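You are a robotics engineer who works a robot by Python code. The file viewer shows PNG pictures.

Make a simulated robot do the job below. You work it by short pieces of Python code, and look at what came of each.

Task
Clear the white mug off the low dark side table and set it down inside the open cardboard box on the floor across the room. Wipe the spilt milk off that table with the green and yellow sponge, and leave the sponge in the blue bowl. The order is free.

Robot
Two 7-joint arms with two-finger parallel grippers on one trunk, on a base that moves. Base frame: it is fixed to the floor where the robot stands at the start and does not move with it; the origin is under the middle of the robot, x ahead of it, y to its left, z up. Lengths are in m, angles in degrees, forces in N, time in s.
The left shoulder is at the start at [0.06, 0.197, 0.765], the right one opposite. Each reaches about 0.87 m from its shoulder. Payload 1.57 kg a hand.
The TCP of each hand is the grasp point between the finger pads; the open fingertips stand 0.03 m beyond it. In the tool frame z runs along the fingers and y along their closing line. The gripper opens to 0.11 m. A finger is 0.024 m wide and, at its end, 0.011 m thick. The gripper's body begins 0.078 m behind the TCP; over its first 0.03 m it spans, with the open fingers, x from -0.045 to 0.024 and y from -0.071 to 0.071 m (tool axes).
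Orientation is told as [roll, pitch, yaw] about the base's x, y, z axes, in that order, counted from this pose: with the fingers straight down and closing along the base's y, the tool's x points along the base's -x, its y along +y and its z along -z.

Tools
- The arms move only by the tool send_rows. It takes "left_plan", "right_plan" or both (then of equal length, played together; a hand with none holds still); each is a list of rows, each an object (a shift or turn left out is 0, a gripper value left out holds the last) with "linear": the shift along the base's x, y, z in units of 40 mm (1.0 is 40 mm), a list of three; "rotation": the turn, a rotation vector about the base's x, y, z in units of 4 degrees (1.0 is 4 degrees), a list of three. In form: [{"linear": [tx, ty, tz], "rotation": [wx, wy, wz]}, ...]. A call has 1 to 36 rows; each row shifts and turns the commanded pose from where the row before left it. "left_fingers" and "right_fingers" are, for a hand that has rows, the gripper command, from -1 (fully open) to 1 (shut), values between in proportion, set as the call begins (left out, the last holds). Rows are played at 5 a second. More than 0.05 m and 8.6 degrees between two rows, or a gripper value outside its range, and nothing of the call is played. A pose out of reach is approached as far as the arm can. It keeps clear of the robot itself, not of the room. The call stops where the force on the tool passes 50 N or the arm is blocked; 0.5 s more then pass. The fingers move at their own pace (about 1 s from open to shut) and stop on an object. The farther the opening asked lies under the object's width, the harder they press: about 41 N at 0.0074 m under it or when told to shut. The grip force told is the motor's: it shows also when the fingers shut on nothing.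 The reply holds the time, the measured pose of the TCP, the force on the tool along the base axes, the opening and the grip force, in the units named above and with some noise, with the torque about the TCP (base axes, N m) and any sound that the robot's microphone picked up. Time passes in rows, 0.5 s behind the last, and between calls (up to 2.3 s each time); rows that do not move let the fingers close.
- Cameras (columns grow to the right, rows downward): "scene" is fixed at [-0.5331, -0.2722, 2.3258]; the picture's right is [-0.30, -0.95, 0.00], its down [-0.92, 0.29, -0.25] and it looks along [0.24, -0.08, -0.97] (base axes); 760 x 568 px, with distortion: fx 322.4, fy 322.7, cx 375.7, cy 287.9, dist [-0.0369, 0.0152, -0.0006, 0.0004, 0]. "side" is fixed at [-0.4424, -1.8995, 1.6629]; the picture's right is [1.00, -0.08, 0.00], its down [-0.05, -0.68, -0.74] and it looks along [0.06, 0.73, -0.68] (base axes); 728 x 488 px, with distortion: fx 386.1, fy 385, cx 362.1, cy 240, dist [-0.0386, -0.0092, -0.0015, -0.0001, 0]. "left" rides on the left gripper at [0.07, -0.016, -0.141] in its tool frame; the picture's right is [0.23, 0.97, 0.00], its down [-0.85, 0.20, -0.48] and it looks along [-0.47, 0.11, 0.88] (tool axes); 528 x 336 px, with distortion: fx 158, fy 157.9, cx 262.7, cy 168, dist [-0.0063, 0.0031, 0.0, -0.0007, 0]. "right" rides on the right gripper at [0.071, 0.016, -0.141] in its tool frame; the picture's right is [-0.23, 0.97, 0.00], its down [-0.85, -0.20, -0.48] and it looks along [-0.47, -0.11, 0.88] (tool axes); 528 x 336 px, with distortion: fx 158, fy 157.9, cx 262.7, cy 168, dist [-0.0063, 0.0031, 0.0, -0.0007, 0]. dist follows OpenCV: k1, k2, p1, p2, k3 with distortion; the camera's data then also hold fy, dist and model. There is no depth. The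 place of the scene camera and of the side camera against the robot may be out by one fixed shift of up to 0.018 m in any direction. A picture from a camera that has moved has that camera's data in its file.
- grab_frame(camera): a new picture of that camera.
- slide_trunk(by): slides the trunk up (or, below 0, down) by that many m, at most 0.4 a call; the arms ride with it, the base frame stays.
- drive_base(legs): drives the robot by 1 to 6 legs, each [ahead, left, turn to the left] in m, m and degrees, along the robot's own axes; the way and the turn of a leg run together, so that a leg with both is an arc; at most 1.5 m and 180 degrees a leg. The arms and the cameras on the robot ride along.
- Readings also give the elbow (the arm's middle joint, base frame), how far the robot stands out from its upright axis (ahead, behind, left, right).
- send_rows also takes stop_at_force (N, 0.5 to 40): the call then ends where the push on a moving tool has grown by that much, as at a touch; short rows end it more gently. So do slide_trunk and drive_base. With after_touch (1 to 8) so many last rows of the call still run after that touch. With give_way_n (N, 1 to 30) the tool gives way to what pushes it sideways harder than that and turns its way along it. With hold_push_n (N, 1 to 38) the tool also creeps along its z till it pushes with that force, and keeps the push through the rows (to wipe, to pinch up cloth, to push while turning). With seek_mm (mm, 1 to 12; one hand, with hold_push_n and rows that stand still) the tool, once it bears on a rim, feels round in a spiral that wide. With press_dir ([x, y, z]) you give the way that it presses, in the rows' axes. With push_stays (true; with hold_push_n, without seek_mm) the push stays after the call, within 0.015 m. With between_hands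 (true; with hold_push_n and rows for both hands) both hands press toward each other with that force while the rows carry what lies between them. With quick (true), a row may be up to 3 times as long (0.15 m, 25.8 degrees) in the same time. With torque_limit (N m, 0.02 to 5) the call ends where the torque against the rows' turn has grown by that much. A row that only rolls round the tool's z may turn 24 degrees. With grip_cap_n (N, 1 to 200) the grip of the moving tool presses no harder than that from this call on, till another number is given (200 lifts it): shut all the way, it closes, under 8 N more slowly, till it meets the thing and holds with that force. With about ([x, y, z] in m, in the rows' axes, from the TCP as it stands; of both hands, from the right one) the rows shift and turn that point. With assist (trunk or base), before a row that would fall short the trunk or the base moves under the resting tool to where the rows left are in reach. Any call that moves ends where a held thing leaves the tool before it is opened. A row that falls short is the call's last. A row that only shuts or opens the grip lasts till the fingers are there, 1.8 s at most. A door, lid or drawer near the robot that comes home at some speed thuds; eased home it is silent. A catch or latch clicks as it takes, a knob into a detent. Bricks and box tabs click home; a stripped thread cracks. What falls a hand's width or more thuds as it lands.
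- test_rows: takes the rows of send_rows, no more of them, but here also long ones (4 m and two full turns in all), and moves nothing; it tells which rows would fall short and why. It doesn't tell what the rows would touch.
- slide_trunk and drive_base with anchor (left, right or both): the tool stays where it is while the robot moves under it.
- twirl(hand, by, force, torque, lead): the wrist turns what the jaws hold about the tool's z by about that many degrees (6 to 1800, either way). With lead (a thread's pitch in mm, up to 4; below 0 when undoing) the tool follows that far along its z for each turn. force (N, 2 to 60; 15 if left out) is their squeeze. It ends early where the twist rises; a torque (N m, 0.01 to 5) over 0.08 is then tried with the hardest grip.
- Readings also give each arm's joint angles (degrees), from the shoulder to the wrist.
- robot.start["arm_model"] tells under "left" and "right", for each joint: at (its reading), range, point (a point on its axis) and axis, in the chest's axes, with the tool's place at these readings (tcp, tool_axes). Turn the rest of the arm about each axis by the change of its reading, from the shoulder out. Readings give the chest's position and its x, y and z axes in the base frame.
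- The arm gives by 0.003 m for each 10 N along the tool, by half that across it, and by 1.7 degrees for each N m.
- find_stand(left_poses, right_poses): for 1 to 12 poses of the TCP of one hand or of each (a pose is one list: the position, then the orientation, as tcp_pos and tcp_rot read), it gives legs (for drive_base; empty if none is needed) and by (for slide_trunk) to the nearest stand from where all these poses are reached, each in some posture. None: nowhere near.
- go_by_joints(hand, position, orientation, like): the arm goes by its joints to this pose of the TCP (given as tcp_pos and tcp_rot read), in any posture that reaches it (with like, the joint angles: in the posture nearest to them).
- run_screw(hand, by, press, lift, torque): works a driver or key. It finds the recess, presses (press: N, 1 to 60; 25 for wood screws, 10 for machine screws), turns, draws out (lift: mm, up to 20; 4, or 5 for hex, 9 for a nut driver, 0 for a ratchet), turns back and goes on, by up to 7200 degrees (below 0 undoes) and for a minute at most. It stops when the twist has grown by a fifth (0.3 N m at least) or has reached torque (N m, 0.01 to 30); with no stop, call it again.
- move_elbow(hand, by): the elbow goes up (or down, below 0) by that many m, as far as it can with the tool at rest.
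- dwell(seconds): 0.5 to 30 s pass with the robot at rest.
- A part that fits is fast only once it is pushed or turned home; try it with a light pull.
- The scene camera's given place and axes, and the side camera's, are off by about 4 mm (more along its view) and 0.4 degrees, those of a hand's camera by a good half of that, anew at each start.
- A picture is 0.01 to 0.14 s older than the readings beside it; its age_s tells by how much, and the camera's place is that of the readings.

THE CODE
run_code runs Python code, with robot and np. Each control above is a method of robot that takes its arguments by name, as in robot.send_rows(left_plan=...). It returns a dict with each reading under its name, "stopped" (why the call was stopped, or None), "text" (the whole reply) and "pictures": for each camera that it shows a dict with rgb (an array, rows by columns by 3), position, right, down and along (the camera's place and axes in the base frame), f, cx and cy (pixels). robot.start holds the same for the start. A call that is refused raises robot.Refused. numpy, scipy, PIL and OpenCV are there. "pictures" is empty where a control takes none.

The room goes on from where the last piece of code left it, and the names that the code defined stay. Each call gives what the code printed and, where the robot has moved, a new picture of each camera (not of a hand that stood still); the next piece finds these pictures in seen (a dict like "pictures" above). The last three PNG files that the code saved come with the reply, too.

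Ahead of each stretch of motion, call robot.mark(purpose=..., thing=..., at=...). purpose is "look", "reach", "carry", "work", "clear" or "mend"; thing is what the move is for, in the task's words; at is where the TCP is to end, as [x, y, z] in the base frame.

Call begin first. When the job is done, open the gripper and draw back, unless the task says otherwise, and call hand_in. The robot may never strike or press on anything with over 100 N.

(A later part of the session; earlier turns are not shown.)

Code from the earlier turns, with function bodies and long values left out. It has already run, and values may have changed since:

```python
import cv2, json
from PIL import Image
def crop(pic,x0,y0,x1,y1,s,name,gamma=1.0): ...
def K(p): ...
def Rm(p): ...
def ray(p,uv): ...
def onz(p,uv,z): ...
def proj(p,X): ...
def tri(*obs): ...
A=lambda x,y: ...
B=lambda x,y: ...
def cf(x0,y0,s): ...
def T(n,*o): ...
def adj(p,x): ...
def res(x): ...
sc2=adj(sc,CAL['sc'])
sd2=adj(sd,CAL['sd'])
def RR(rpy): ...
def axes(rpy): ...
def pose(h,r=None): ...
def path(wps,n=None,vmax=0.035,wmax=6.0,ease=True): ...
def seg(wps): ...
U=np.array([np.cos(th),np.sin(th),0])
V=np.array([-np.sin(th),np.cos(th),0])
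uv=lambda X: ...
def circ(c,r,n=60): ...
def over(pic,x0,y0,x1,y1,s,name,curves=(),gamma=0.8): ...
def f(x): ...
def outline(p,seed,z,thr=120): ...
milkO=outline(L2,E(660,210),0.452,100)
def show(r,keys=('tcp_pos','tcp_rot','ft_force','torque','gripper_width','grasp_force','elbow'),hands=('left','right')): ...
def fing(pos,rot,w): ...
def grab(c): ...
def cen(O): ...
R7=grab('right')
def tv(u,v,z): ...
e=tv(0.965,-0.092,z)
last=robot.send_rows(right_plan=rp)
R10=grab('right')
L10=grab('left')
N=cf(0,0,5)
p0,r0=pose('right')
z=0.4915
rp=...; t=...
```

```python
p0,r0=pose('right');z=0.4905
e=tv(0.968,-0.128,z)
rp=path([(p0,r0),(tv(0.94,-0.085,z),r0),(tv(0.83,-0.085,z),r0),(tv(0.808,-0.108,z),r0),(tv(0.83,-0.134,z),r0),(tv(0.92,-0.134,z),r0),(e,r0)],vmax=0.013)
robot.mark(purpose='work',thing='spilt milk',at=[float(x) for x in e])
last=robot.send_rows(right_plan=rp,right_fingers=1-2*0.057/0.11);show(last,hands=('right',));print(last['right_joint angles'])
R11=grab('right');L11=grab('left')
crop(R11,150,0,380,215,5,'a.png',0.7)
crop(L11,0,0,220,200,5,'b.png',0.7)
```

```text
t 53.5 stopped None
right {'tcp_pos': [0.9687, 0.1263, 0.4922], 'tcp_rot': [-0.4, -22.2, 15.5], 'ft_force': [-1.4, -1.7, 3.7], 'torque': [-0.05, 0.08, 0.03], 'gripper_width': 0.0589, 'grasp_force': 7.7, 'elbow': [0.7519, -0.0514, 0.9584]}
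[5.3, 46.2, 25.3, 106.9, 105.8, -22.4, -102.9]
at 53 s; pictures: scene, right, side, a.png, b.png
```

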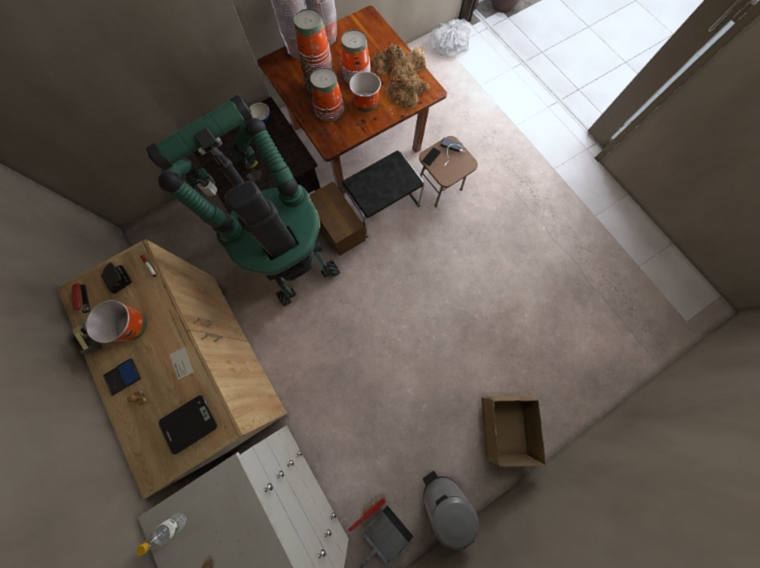

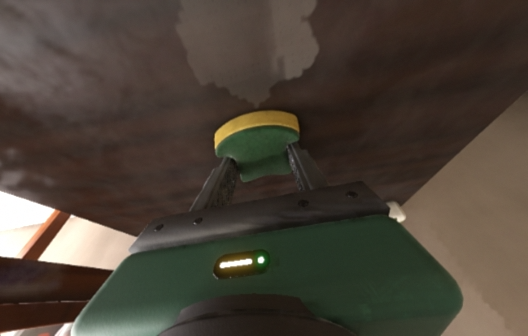

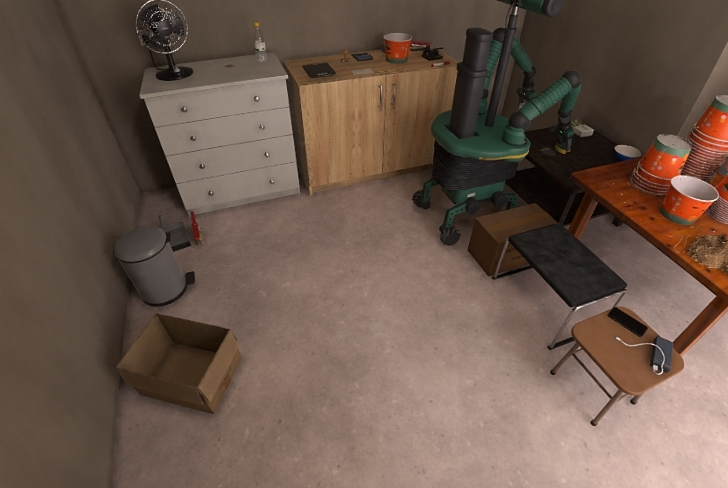

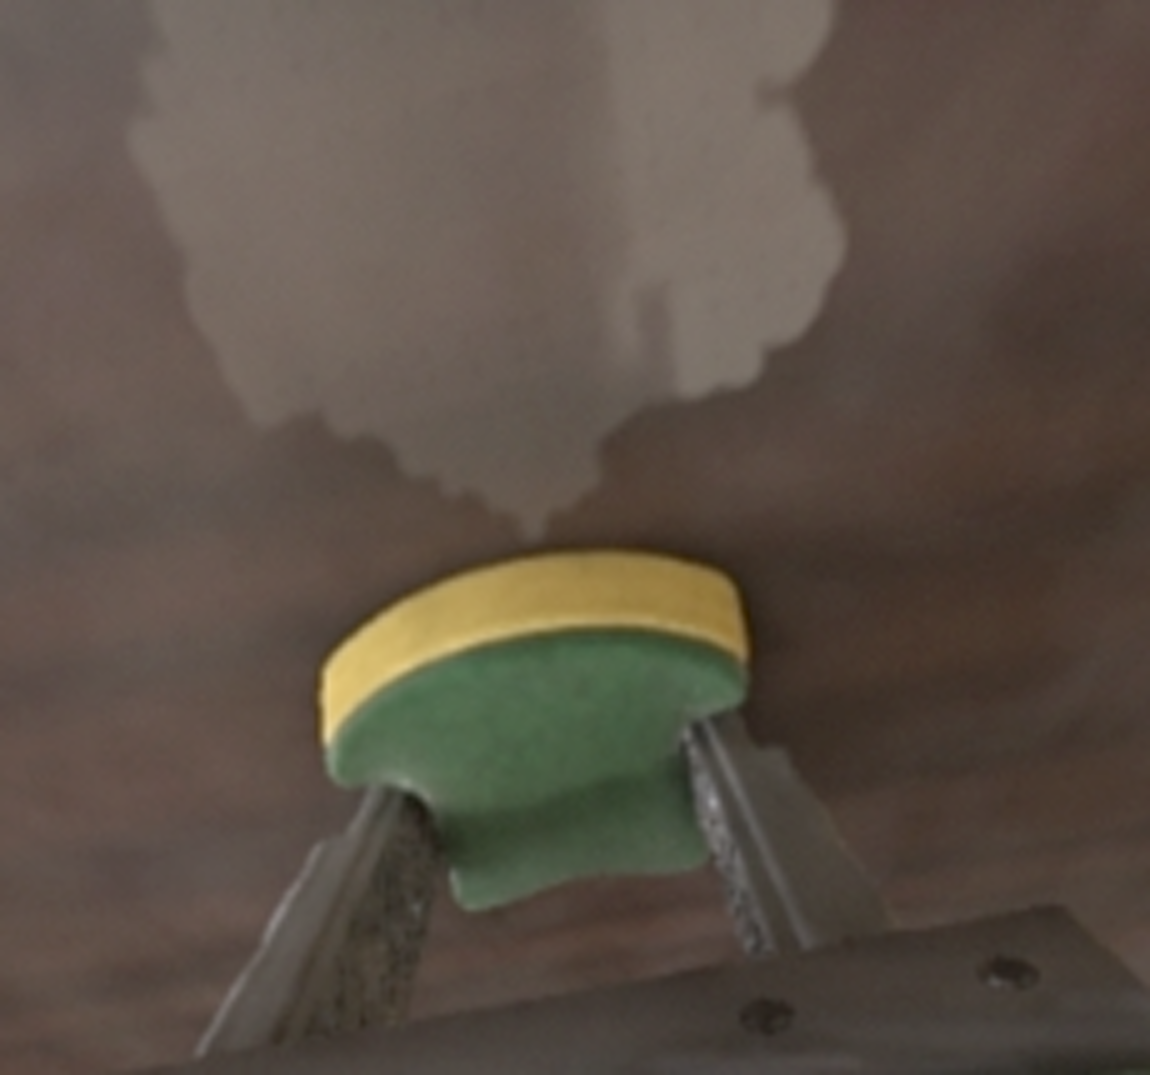

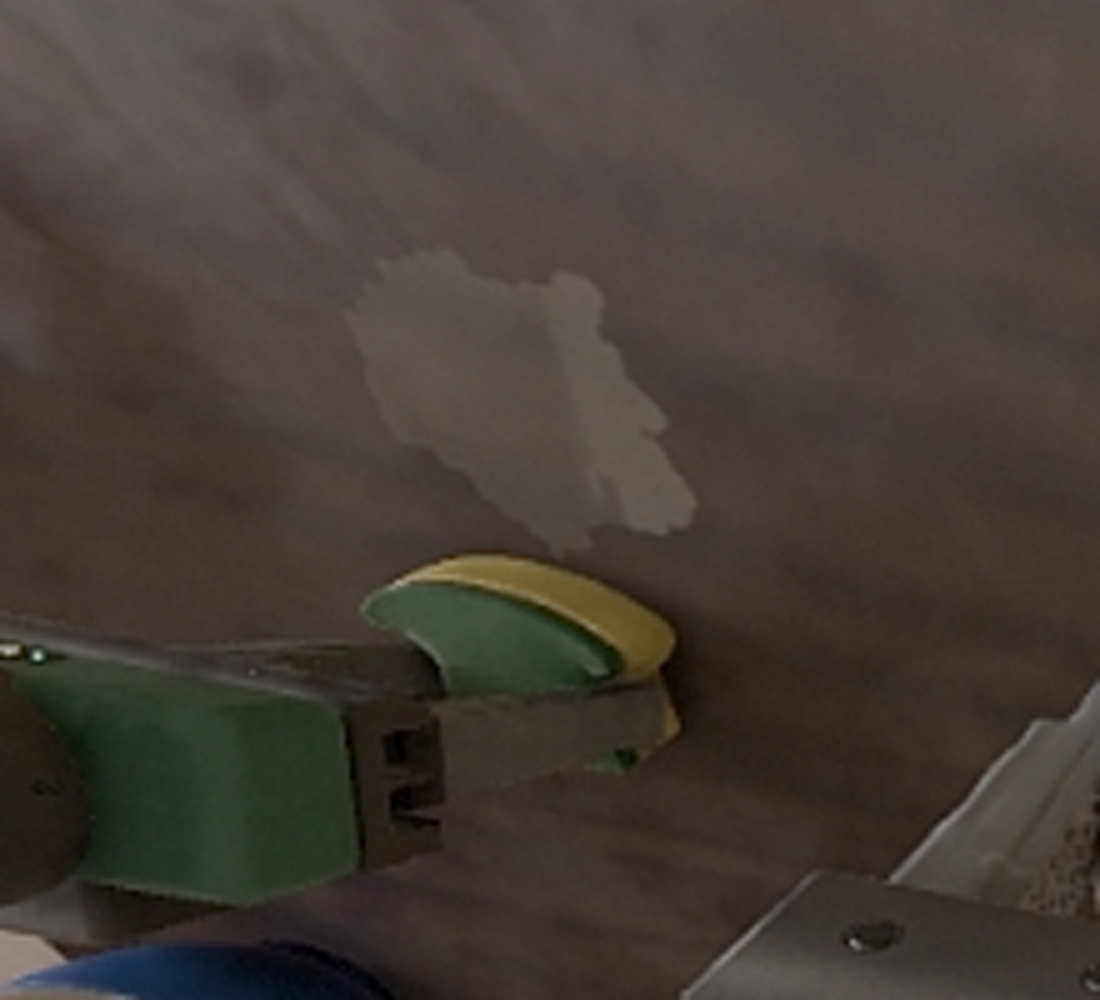

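```python
def loops(nl,z,vl=-0.083,vr=-0.133,un=0.808,uf=0.945,vmax=0.02,end=(0.972,-0.128)):
    p0,r0=pose('right');w=[(p0,r0)]
    for i in range(nl):
        w+=[(tv(uf-0.02,vl,z),r0),(tv(un+0.02,vl,z),r0),(tv(un,(vl+vr)/2,z),r0),(tv(un+0.02,vr,z),r0),(tv(uf-0.025,vr,z),r0)]
        if i<nl-1:w+=[(tv(uf,(vl+vr)/2,z),r0)]
    w+=[(tv(*end,z),r0)]
    return path(w,vmax=vmax)
rp=loops(2,0.4905,vmax=0.021);print(len(rp))
robot.mark(purpose='work',thing='spilt milk',at=[float(x) for x in tv(0.972,-0.128,0.4905)])
last=robot.send_rows(right_plan=rp);show(last,hands=('right',));print(last['right_joint angles'])
R12=grab('right');L12=grab('left')
crop(R12,150,0,380,215,5,'a.png',0.7)
crop(L12,0,0,220,200,5,'b.png',0.7)
```

```text
37
Traceback (most recent call last):
  File "code30", line 11, in <module>
    last=robot.send_rows(right_plan=rp);show(last,hands=('right',));print(last['right_joint angles'])
Refused: the rows must be a list of 1 to 36 entries
at 53 s; pictures: none, as the robot has not moved
```

```python
rp=loops(2,0.4905,vmax=0.022);print(len(rp))
last=robot.send_rows(right_plan=rp);show(last,hands=('right',));print(last['right_joint angles'])
R12=grab('right');L12=grab('left')
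crop(R12,150,0,380,215,5,'a.png',0.7)
crop(L12,0,0,220,200,5,'b.png',0.7)
```

```text
35
t 61.2 stopped None
right {'tcp_pos': [0.9713, 0.1285, 0.4896], 'tcp_rot': [-0.4, -22.1, 15.5], 'ft_force': [-2.7, -1.2, 4.7], 'torque': [-0.03, 0.08, 0.03], 'gripper_width': 0.0589, 'grasp_force': 7.7, 'elbow': [0.7442, -0.0318, 0.9593]}
[0.6, 45.5, 19.5, 105.9, 112.1, -19.4, -106.9]
at 61 s; pictures: scene, side, a.png, b.png
```

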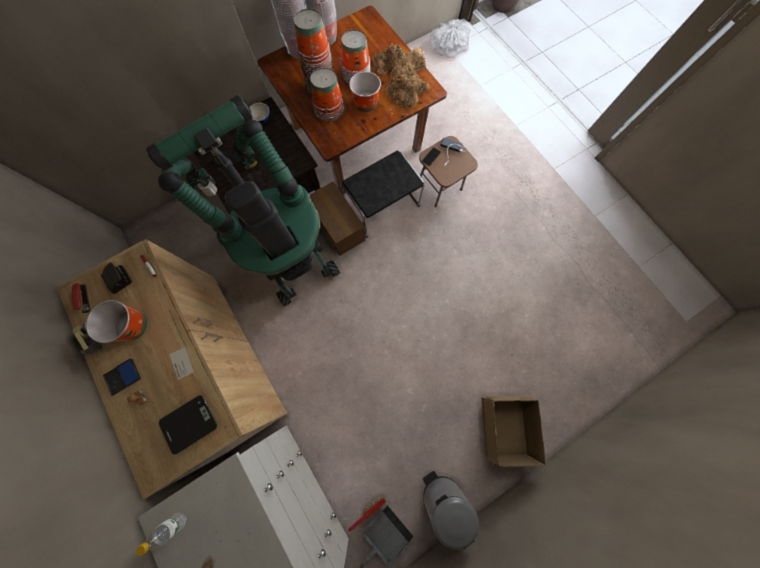

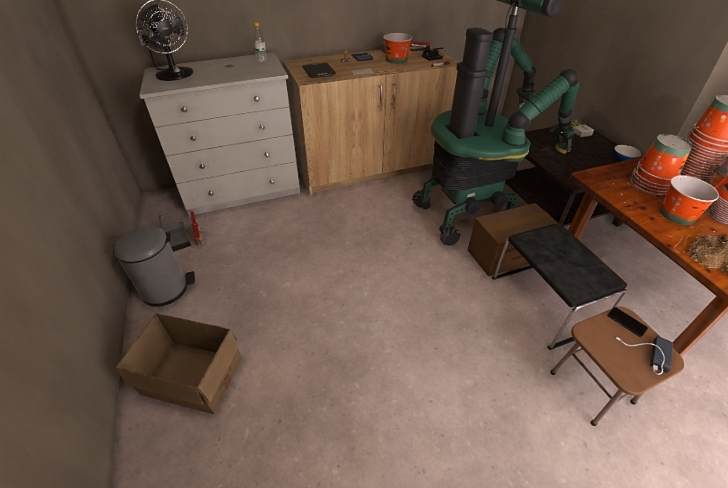

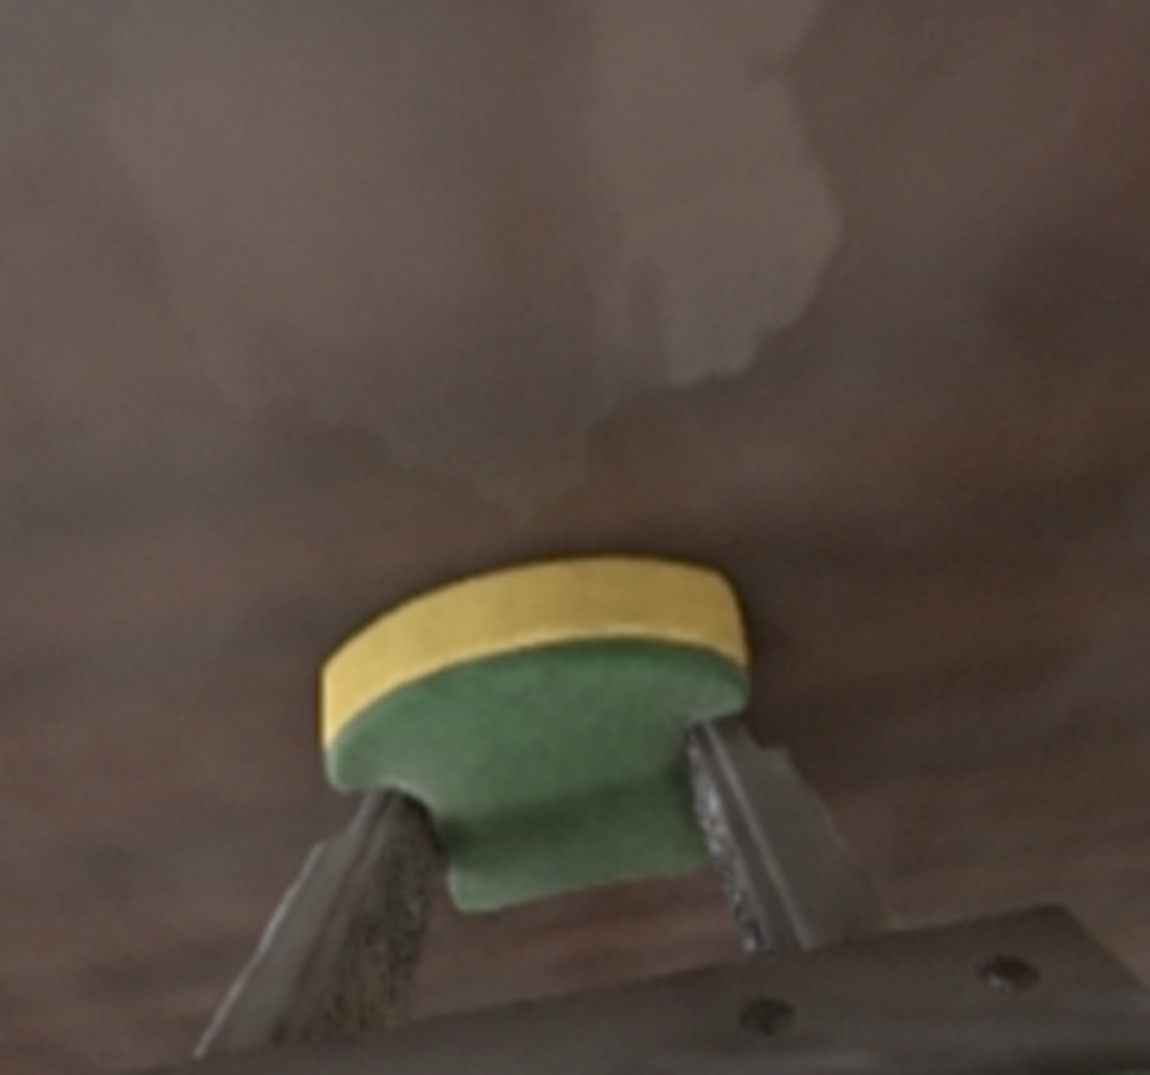

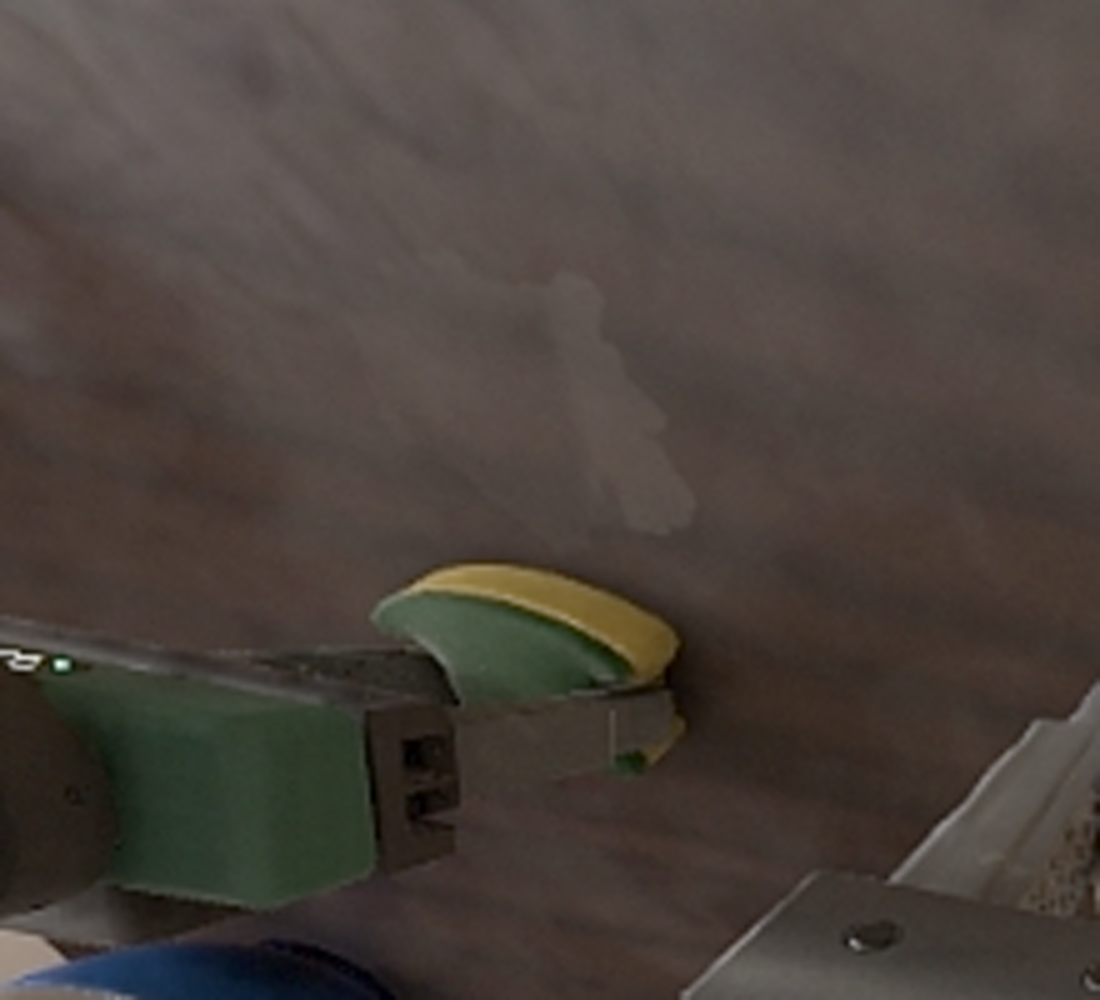

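```python
p0,r0=pose('right');z=0.4895;w=[(p0,r0)]
lanes=[(-0.074,-0.09),(-0.08,-0.135),(-0.08,-0.135)]
for i,(vl,vr) in enumerate(lanes):
    w+=[(tv(0.925,vl,z),r0),(tv(0.822,vl,z),r0),(tv(0.803,(vl+vr)/2,z),r0),(tv(0.822,vr,z),r0),(tv(0.922,vr,z),r0)]
    if i<2:w+=[(tv(0.945,(lanes[i+1][0]+vr)/2,z),r0)]
w+=[(tv(0.975,-0.132,z),r0)]
rp=path(w,n=36);print(max(np.linalg.norm(r['linear'])*0.04 for r in rp))
robot.mark(purpose='work',thing='spilt milk',at=[float(x) for x in w[-1][0]])
last=robot.send_rows(right_plan=rp);show(last,hands=('right',));print(last['right_joint angles'])
def avg(c,n=4):
    ps=[grab(c) for i in range(n)];q=dict(ps[-1]);q['rgb']=np.mean([p['rgb'] for p in ps],0);return q
R13=avg('right');L13=avg('left')
def boost(p,lo=20,hi=100):
    q=dict(p);q['rgb']=np.clip((p['rgb']-lo)/(hi-lo)*255,0,255);return q
crop(boost(R13),150,0,380,215,5,'a.png')
crop(boost(L13,15,80),0,0,220,200,5,'b.png')
```

```text
0.034347214729215474
t 69.3 stopped None
right {'tcp_pos': [0.9766, 0.1252, 0.4901], 'tcp_rot': [-0.4, -22.1, 15.4], 'ft_force': [-3.1, -1.1, 4.6], 'torque': [0.0, 0.12, 0.04], 'gripper_width': 0.0589, 'grasp_force': 7.4, 'elbow': [0.7561, -0.0527, 0.9541]}
[6.2, 47.3, 25.8, 105.2, 107.1, -22.8, -105.4]
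at 69 s; pictures: scene, right, side, a.png, b.png
```

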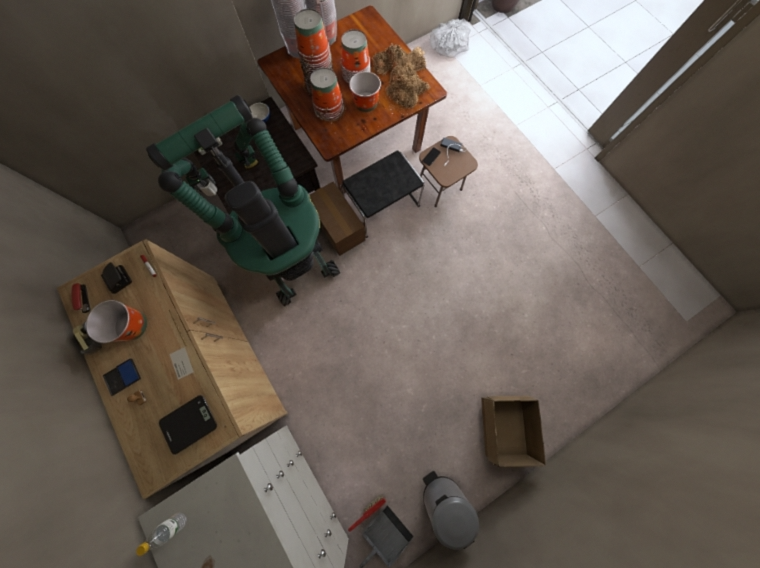

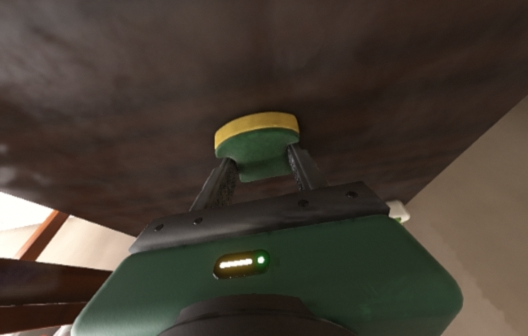

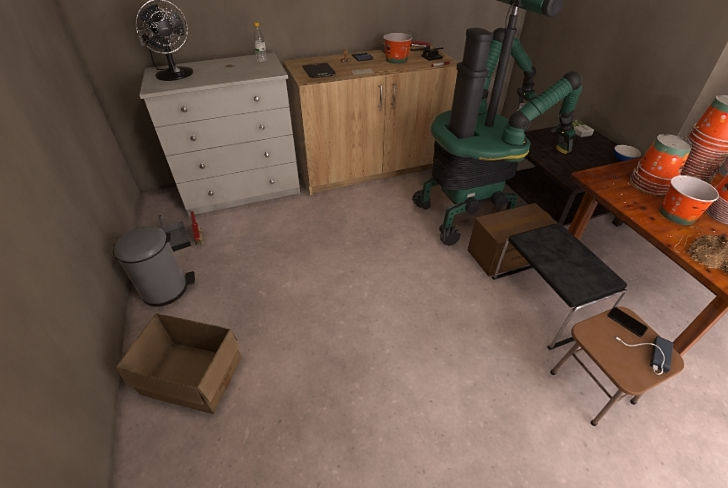

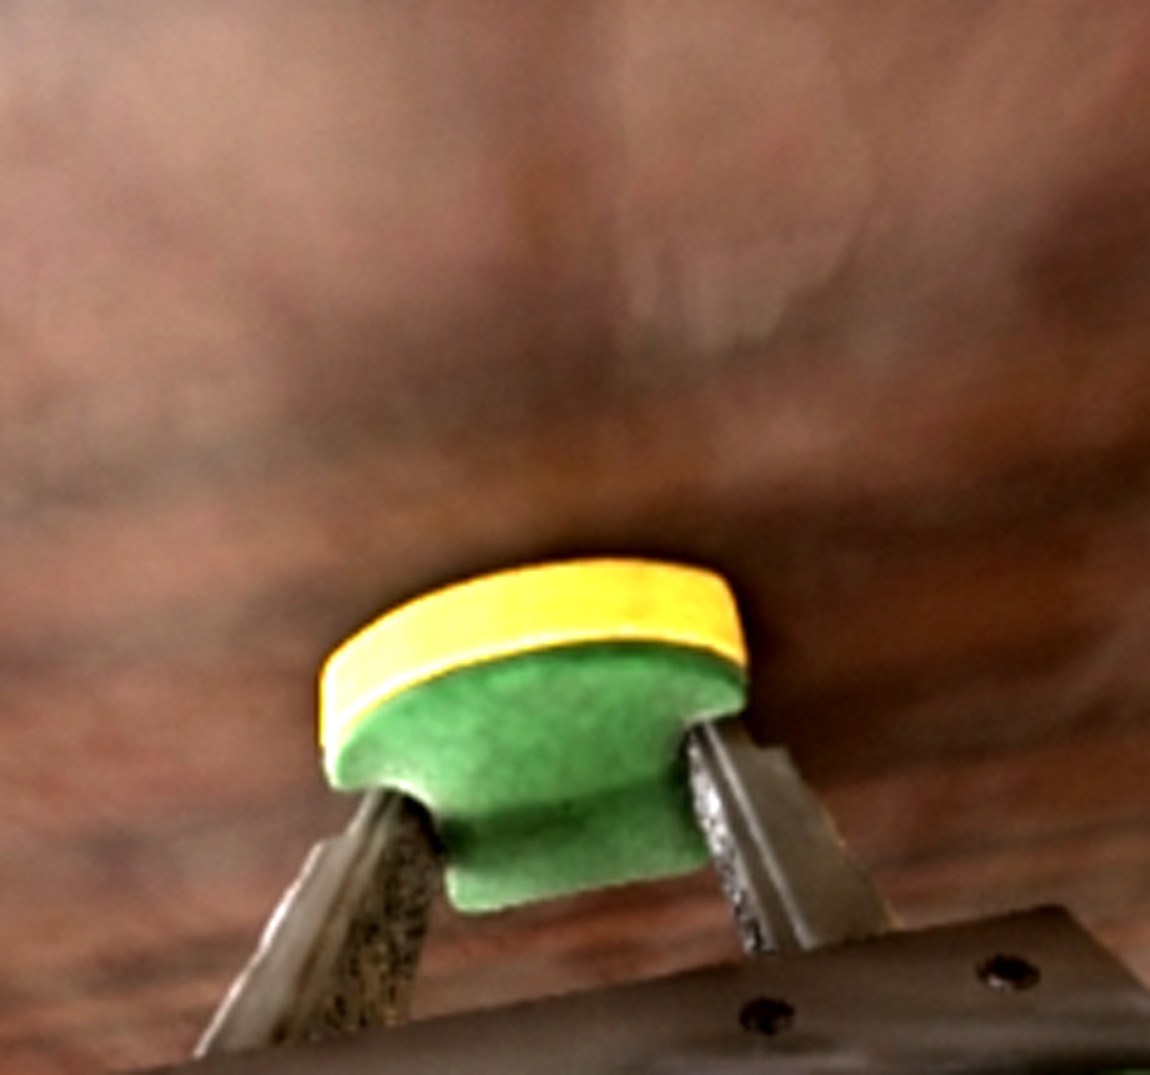

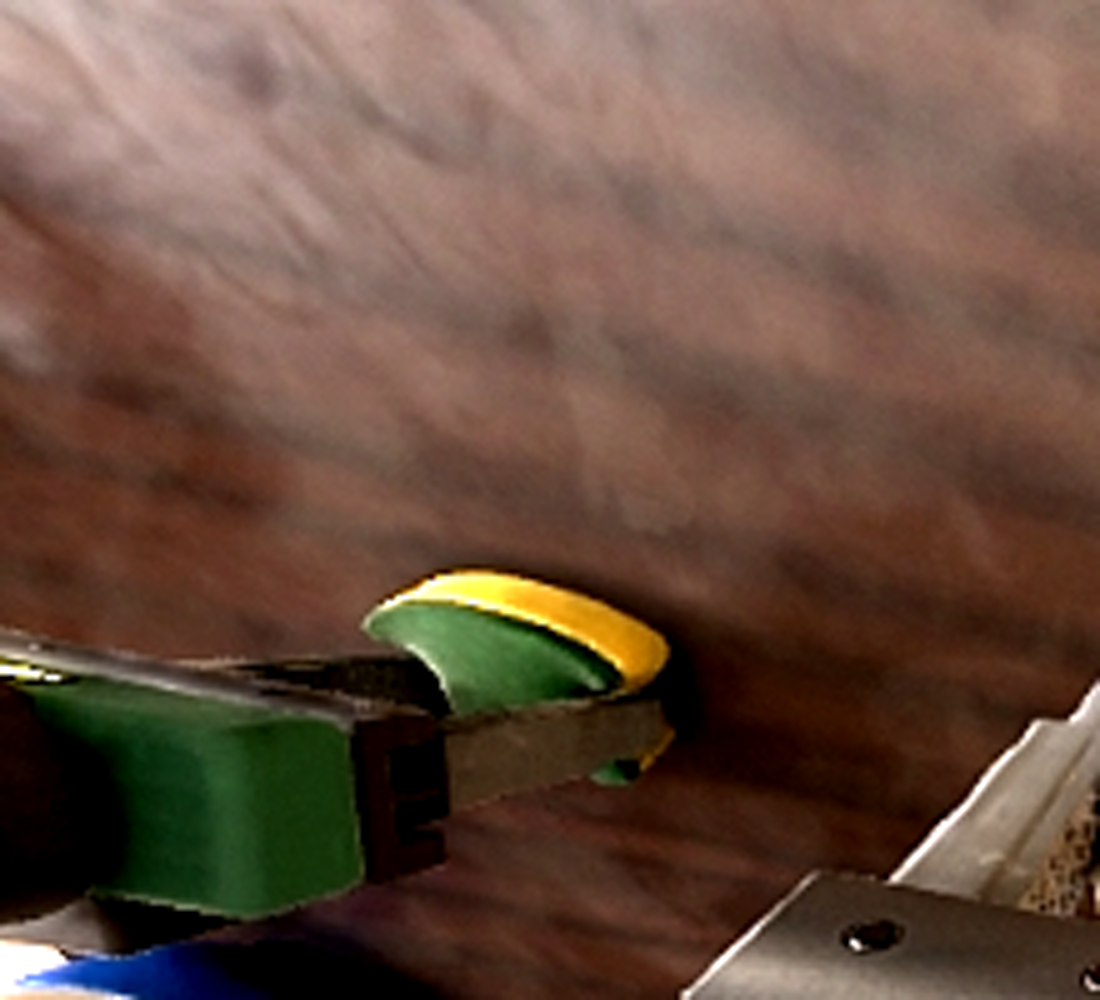

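```python
p0,r0=pose('right');z=0.4895
w=[(p0,r0)]+[(tv(u,v,z),r0) for u,v in[(0.925,-0.072),(0.812,-0.072),(0.935,-0.072),(0.812,-0.075),(0.92,-0.08),(0.975,-0.095)]]
rp=path(w,vmax=0.027);print(len(rp))
robot.mark(purpose='work',thing='spilt milk',at=[float(x) for x in w[-1][0]])
last=robot.send_rows(right_plan=rp);show(last,hands=('right',));print(last['right_joint angles'])
R14=avg('right');L14=avg('left')
crop(boost(R14),100,0,380,215,4,'a.png')
crop(boost(L14,15,80),0,0,280,240,4,'b.png')
over(L14,0,170,130,250,8,'c.png',[circ([1.289,-0.0175,0.522],0.076)],0.7)
```

```text
26
t 75.0 stopped None
right {'tcp_pos': [0.9675, 0.1618, 0.4897], 'tcp_rot': [-0.3, -22.2, 15.5], 'ft_force': [-1.8, 0.0, 3.8], 'torque': [0.0, 0.1, 0.01], 'gripper_width': 0.0589, 'grasp_force': 7.4, 'elbow': [0.7461, -0.0234, 0.9482]}
[-1.0, 47.7, 23.0, 102.6, 111.3, -23.6, -104.6]
at 75 s; pictures: scene, right, side, a.png, b.png, c.png
```

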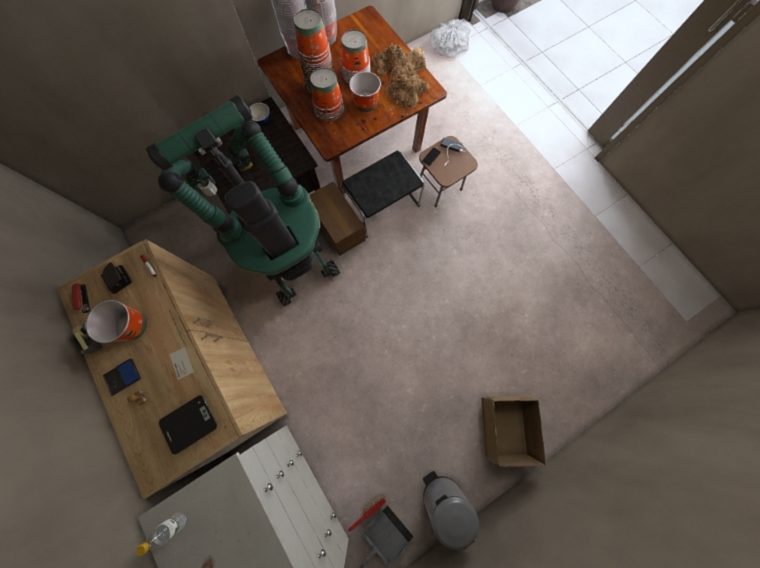

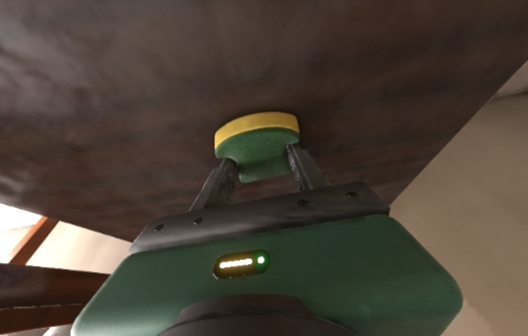

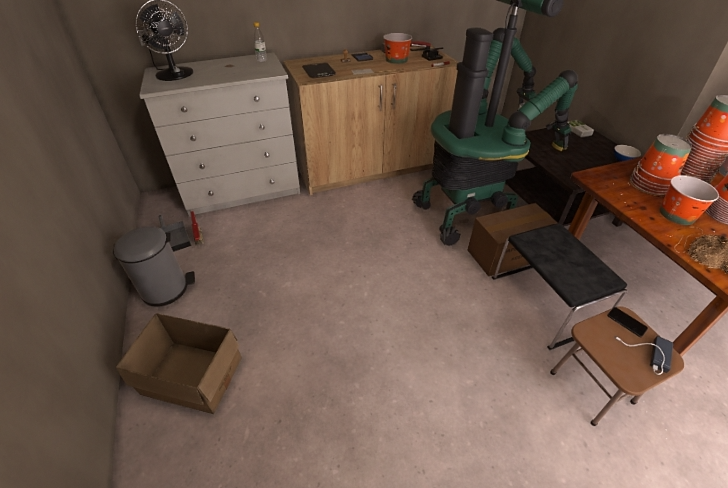

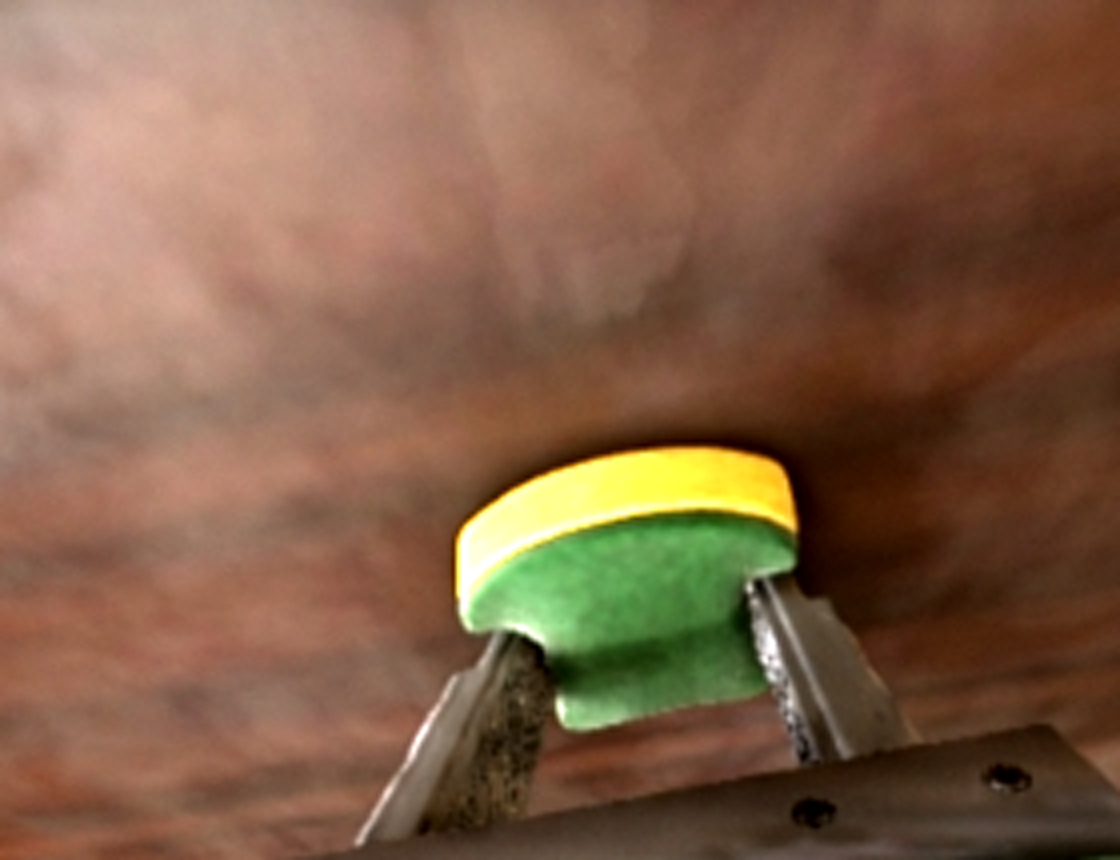

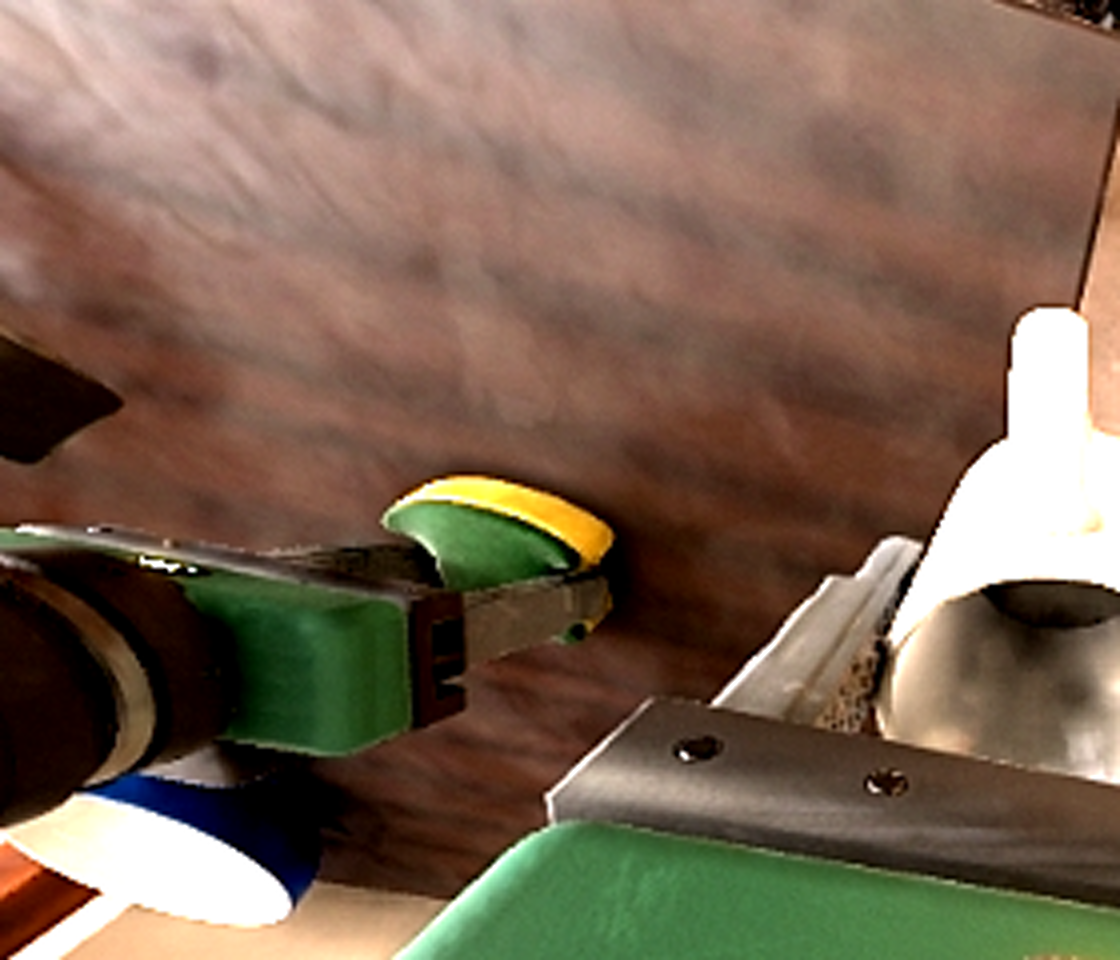

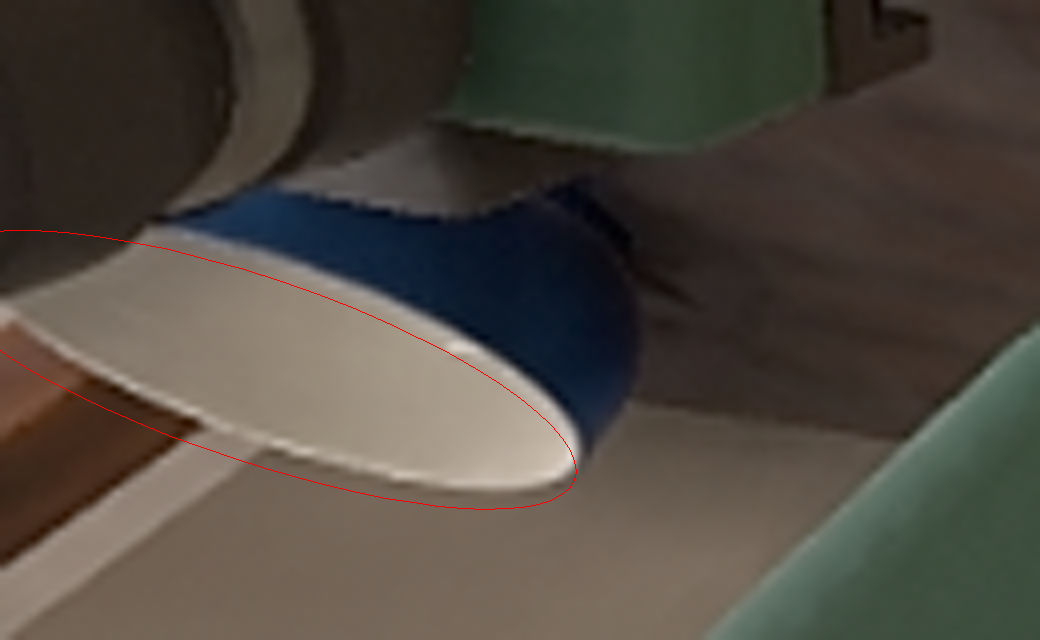

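```python
def rect(p,u0=0.80,u1=0.93,v0=-0.19,v1=-0.03,res=0.0005,z=0.450):
    us=np.arange(u0,u1,res);vs=np.arange(v0,v1,res)
    G_=np.array([U*u+V*v+[0,0,z] for u in us for v in vs]);q=proj(p,G_).reshape(len(us),len(vs),2).astype(np.float32)
    return cv2.remap(np.asarray(p['rgb'],np.float32),q[...,0],q[...,1],cv2.INTER_LINEAR).mean(2)
ims=[np.asarray(p['rgb'],np.float32).mean(2) for p in (L10,L11,L12,L13,L14)]
m=((ims[0]-ims[4])>25).astype(np.uint8);m[:50]=0;m[108:]=0;m[:,:60]=0;m[:,145:]=0
strip=np.zeros_like(m);cv2.fillPoly(strip,[np.array([(113,60),(118,60),(129,84),(136,100),(127,103),(119,84)])],1)
outs=np.roll(strip,14,1);ins=np.roll(strip,-16,1)
for im in ims:print(round(im[strip>0].mean(),1),round(im[outs>0].mean(),1),round(im[ins>0].mean(),1),'excess',round(im[strip>0].mean()-im[outs>0].mean(),1))
row=[]
for im in ims[1:]:
    c=im[35:115,55:160];c=c-cv2.GaussianBlur(c,(0,0),10);row.append(np.clip(128+c*14,0,255))
Image.fromarray(cv2.resize(np.vstack([np.hstack(row[:2]),np.hstack(row[2:])]).astype(np.uint8),None,fx=6,fy=6,interpolation=cv2.INTER_CUBIC)).save('a.png')
row=[]
for p in (R12,R13,R14):
    c=rect(p,0.855,0.93);c=c-cv2.GaussianBlur(c,(0,0),25);row.append(np.clip(128+c*16,0,255))
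Image.fromarray(cv2.resize(np.vstack(row).astype(np.uint8),None,fx=2.4,fy=2.4,interpolation=cv2.INTER_CUBIC)).save('b.png')
```

```text
79.5 40.2 64.9 excess 39.4
56.5 36.0 47.3 excess 20.6
50.6 40.4 45.1 excess 10.1
40.3 37.2 37.9 excess 3.1
45.5 41.4 42.5 excess 4.1
at 75 s; pictures: a.png, b.png
```

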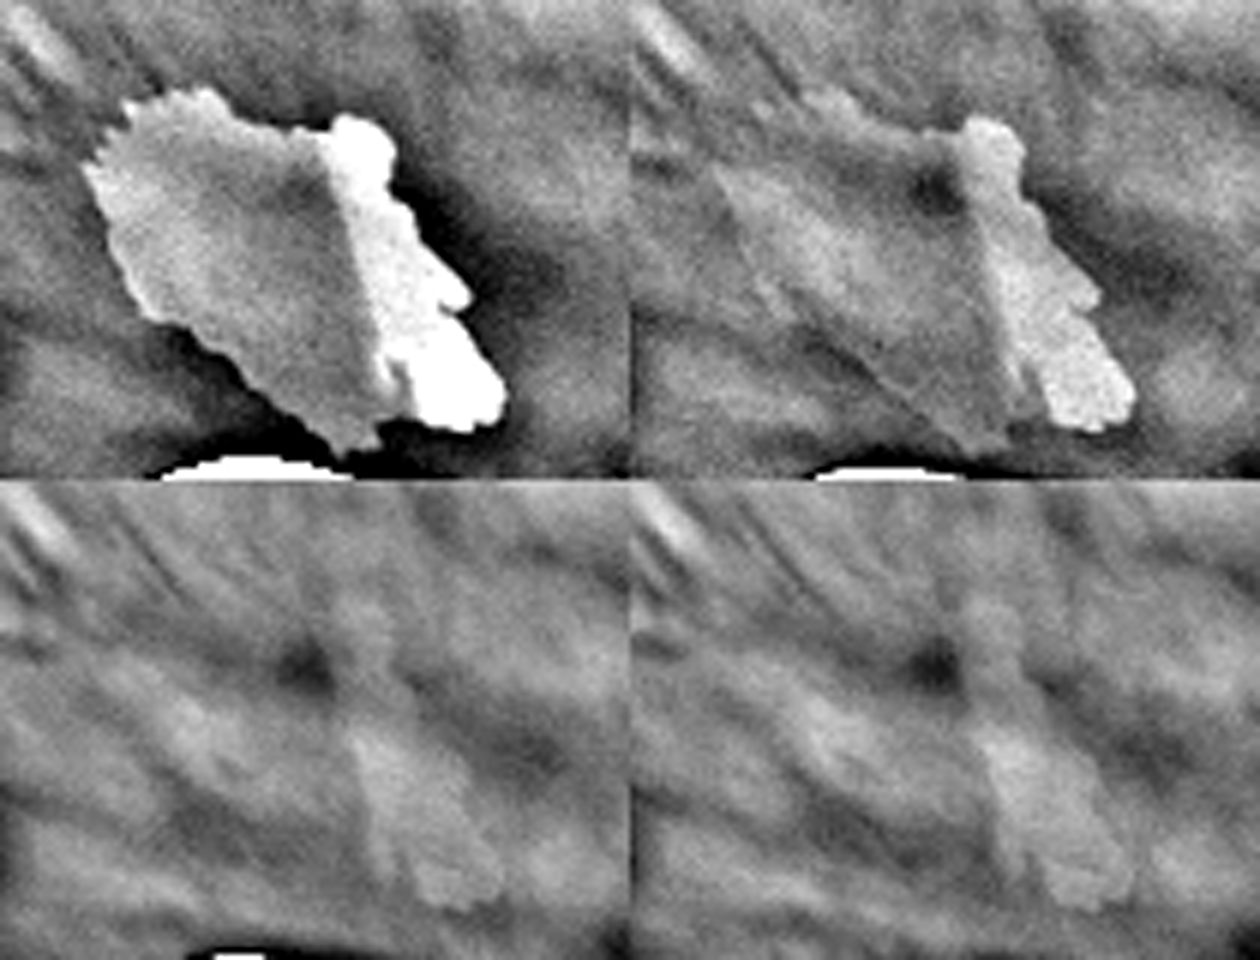

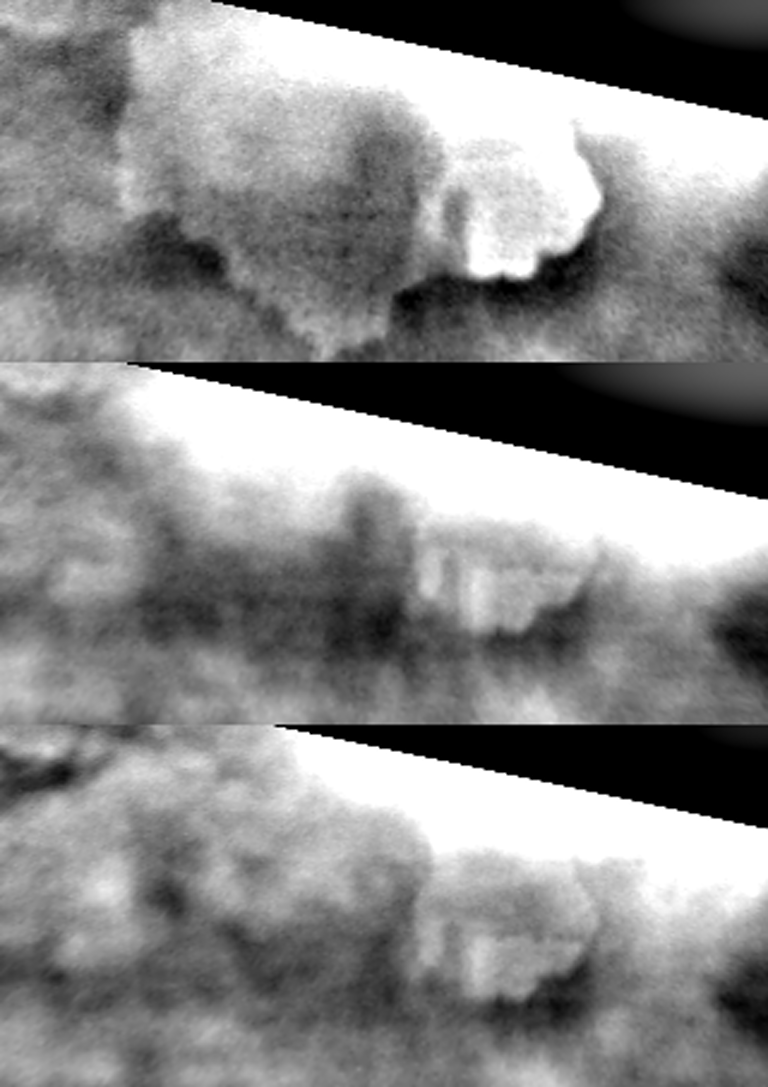

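```python
p0,r0=pose('right')
for tb in (34,37,40,44):
    w=[(p0,r0),((1.0,0.145,0.545),(0,-24,14)),((1.17,0.0,0.605),(0,-tb+2,7)),((1.245,-0.022,0.598),(0,-tb,6)),((1.27,-0.02,0.56),(0,-tb,6)),((1.274,-0.019,0.508),(0,-tb,6))]
    rp=path(w,vmax=0.03);t=robot.test_rows(right_plan=rp);print(tb,len(rp),t['text'])
cvb=[circ([1.289,-0.0175,0.522],0.076)]
over(R7,10,180,170,270,6,'a.png',cvb,0.7)
over(sc2,235,90,285,135,16,'b.png',cvb,0.7)
over(sd2,600,130,655,175,16,'c.png',cvb,0.7)
```

```text
34 19 right hand would fall short: row 16, 17 (row 16: joint 7 at its end (1 is at the shoulder); short by 0.003 m and 0.0 degrees; no clear posture reaches the last pose from here; it does with the base 0.1 m ahead and 0.0 to the left; it does with the tool turned by [3.0, -30.0, 0.0] degrees about the base axes; with assist the robot looks for a place from which the rows are in reach)
37 19 every row is in reach
40 19 every row is in reach
44 19 every row is in reach
at 75 s; pictures: scene, side, a.png, b.png, c.png
```

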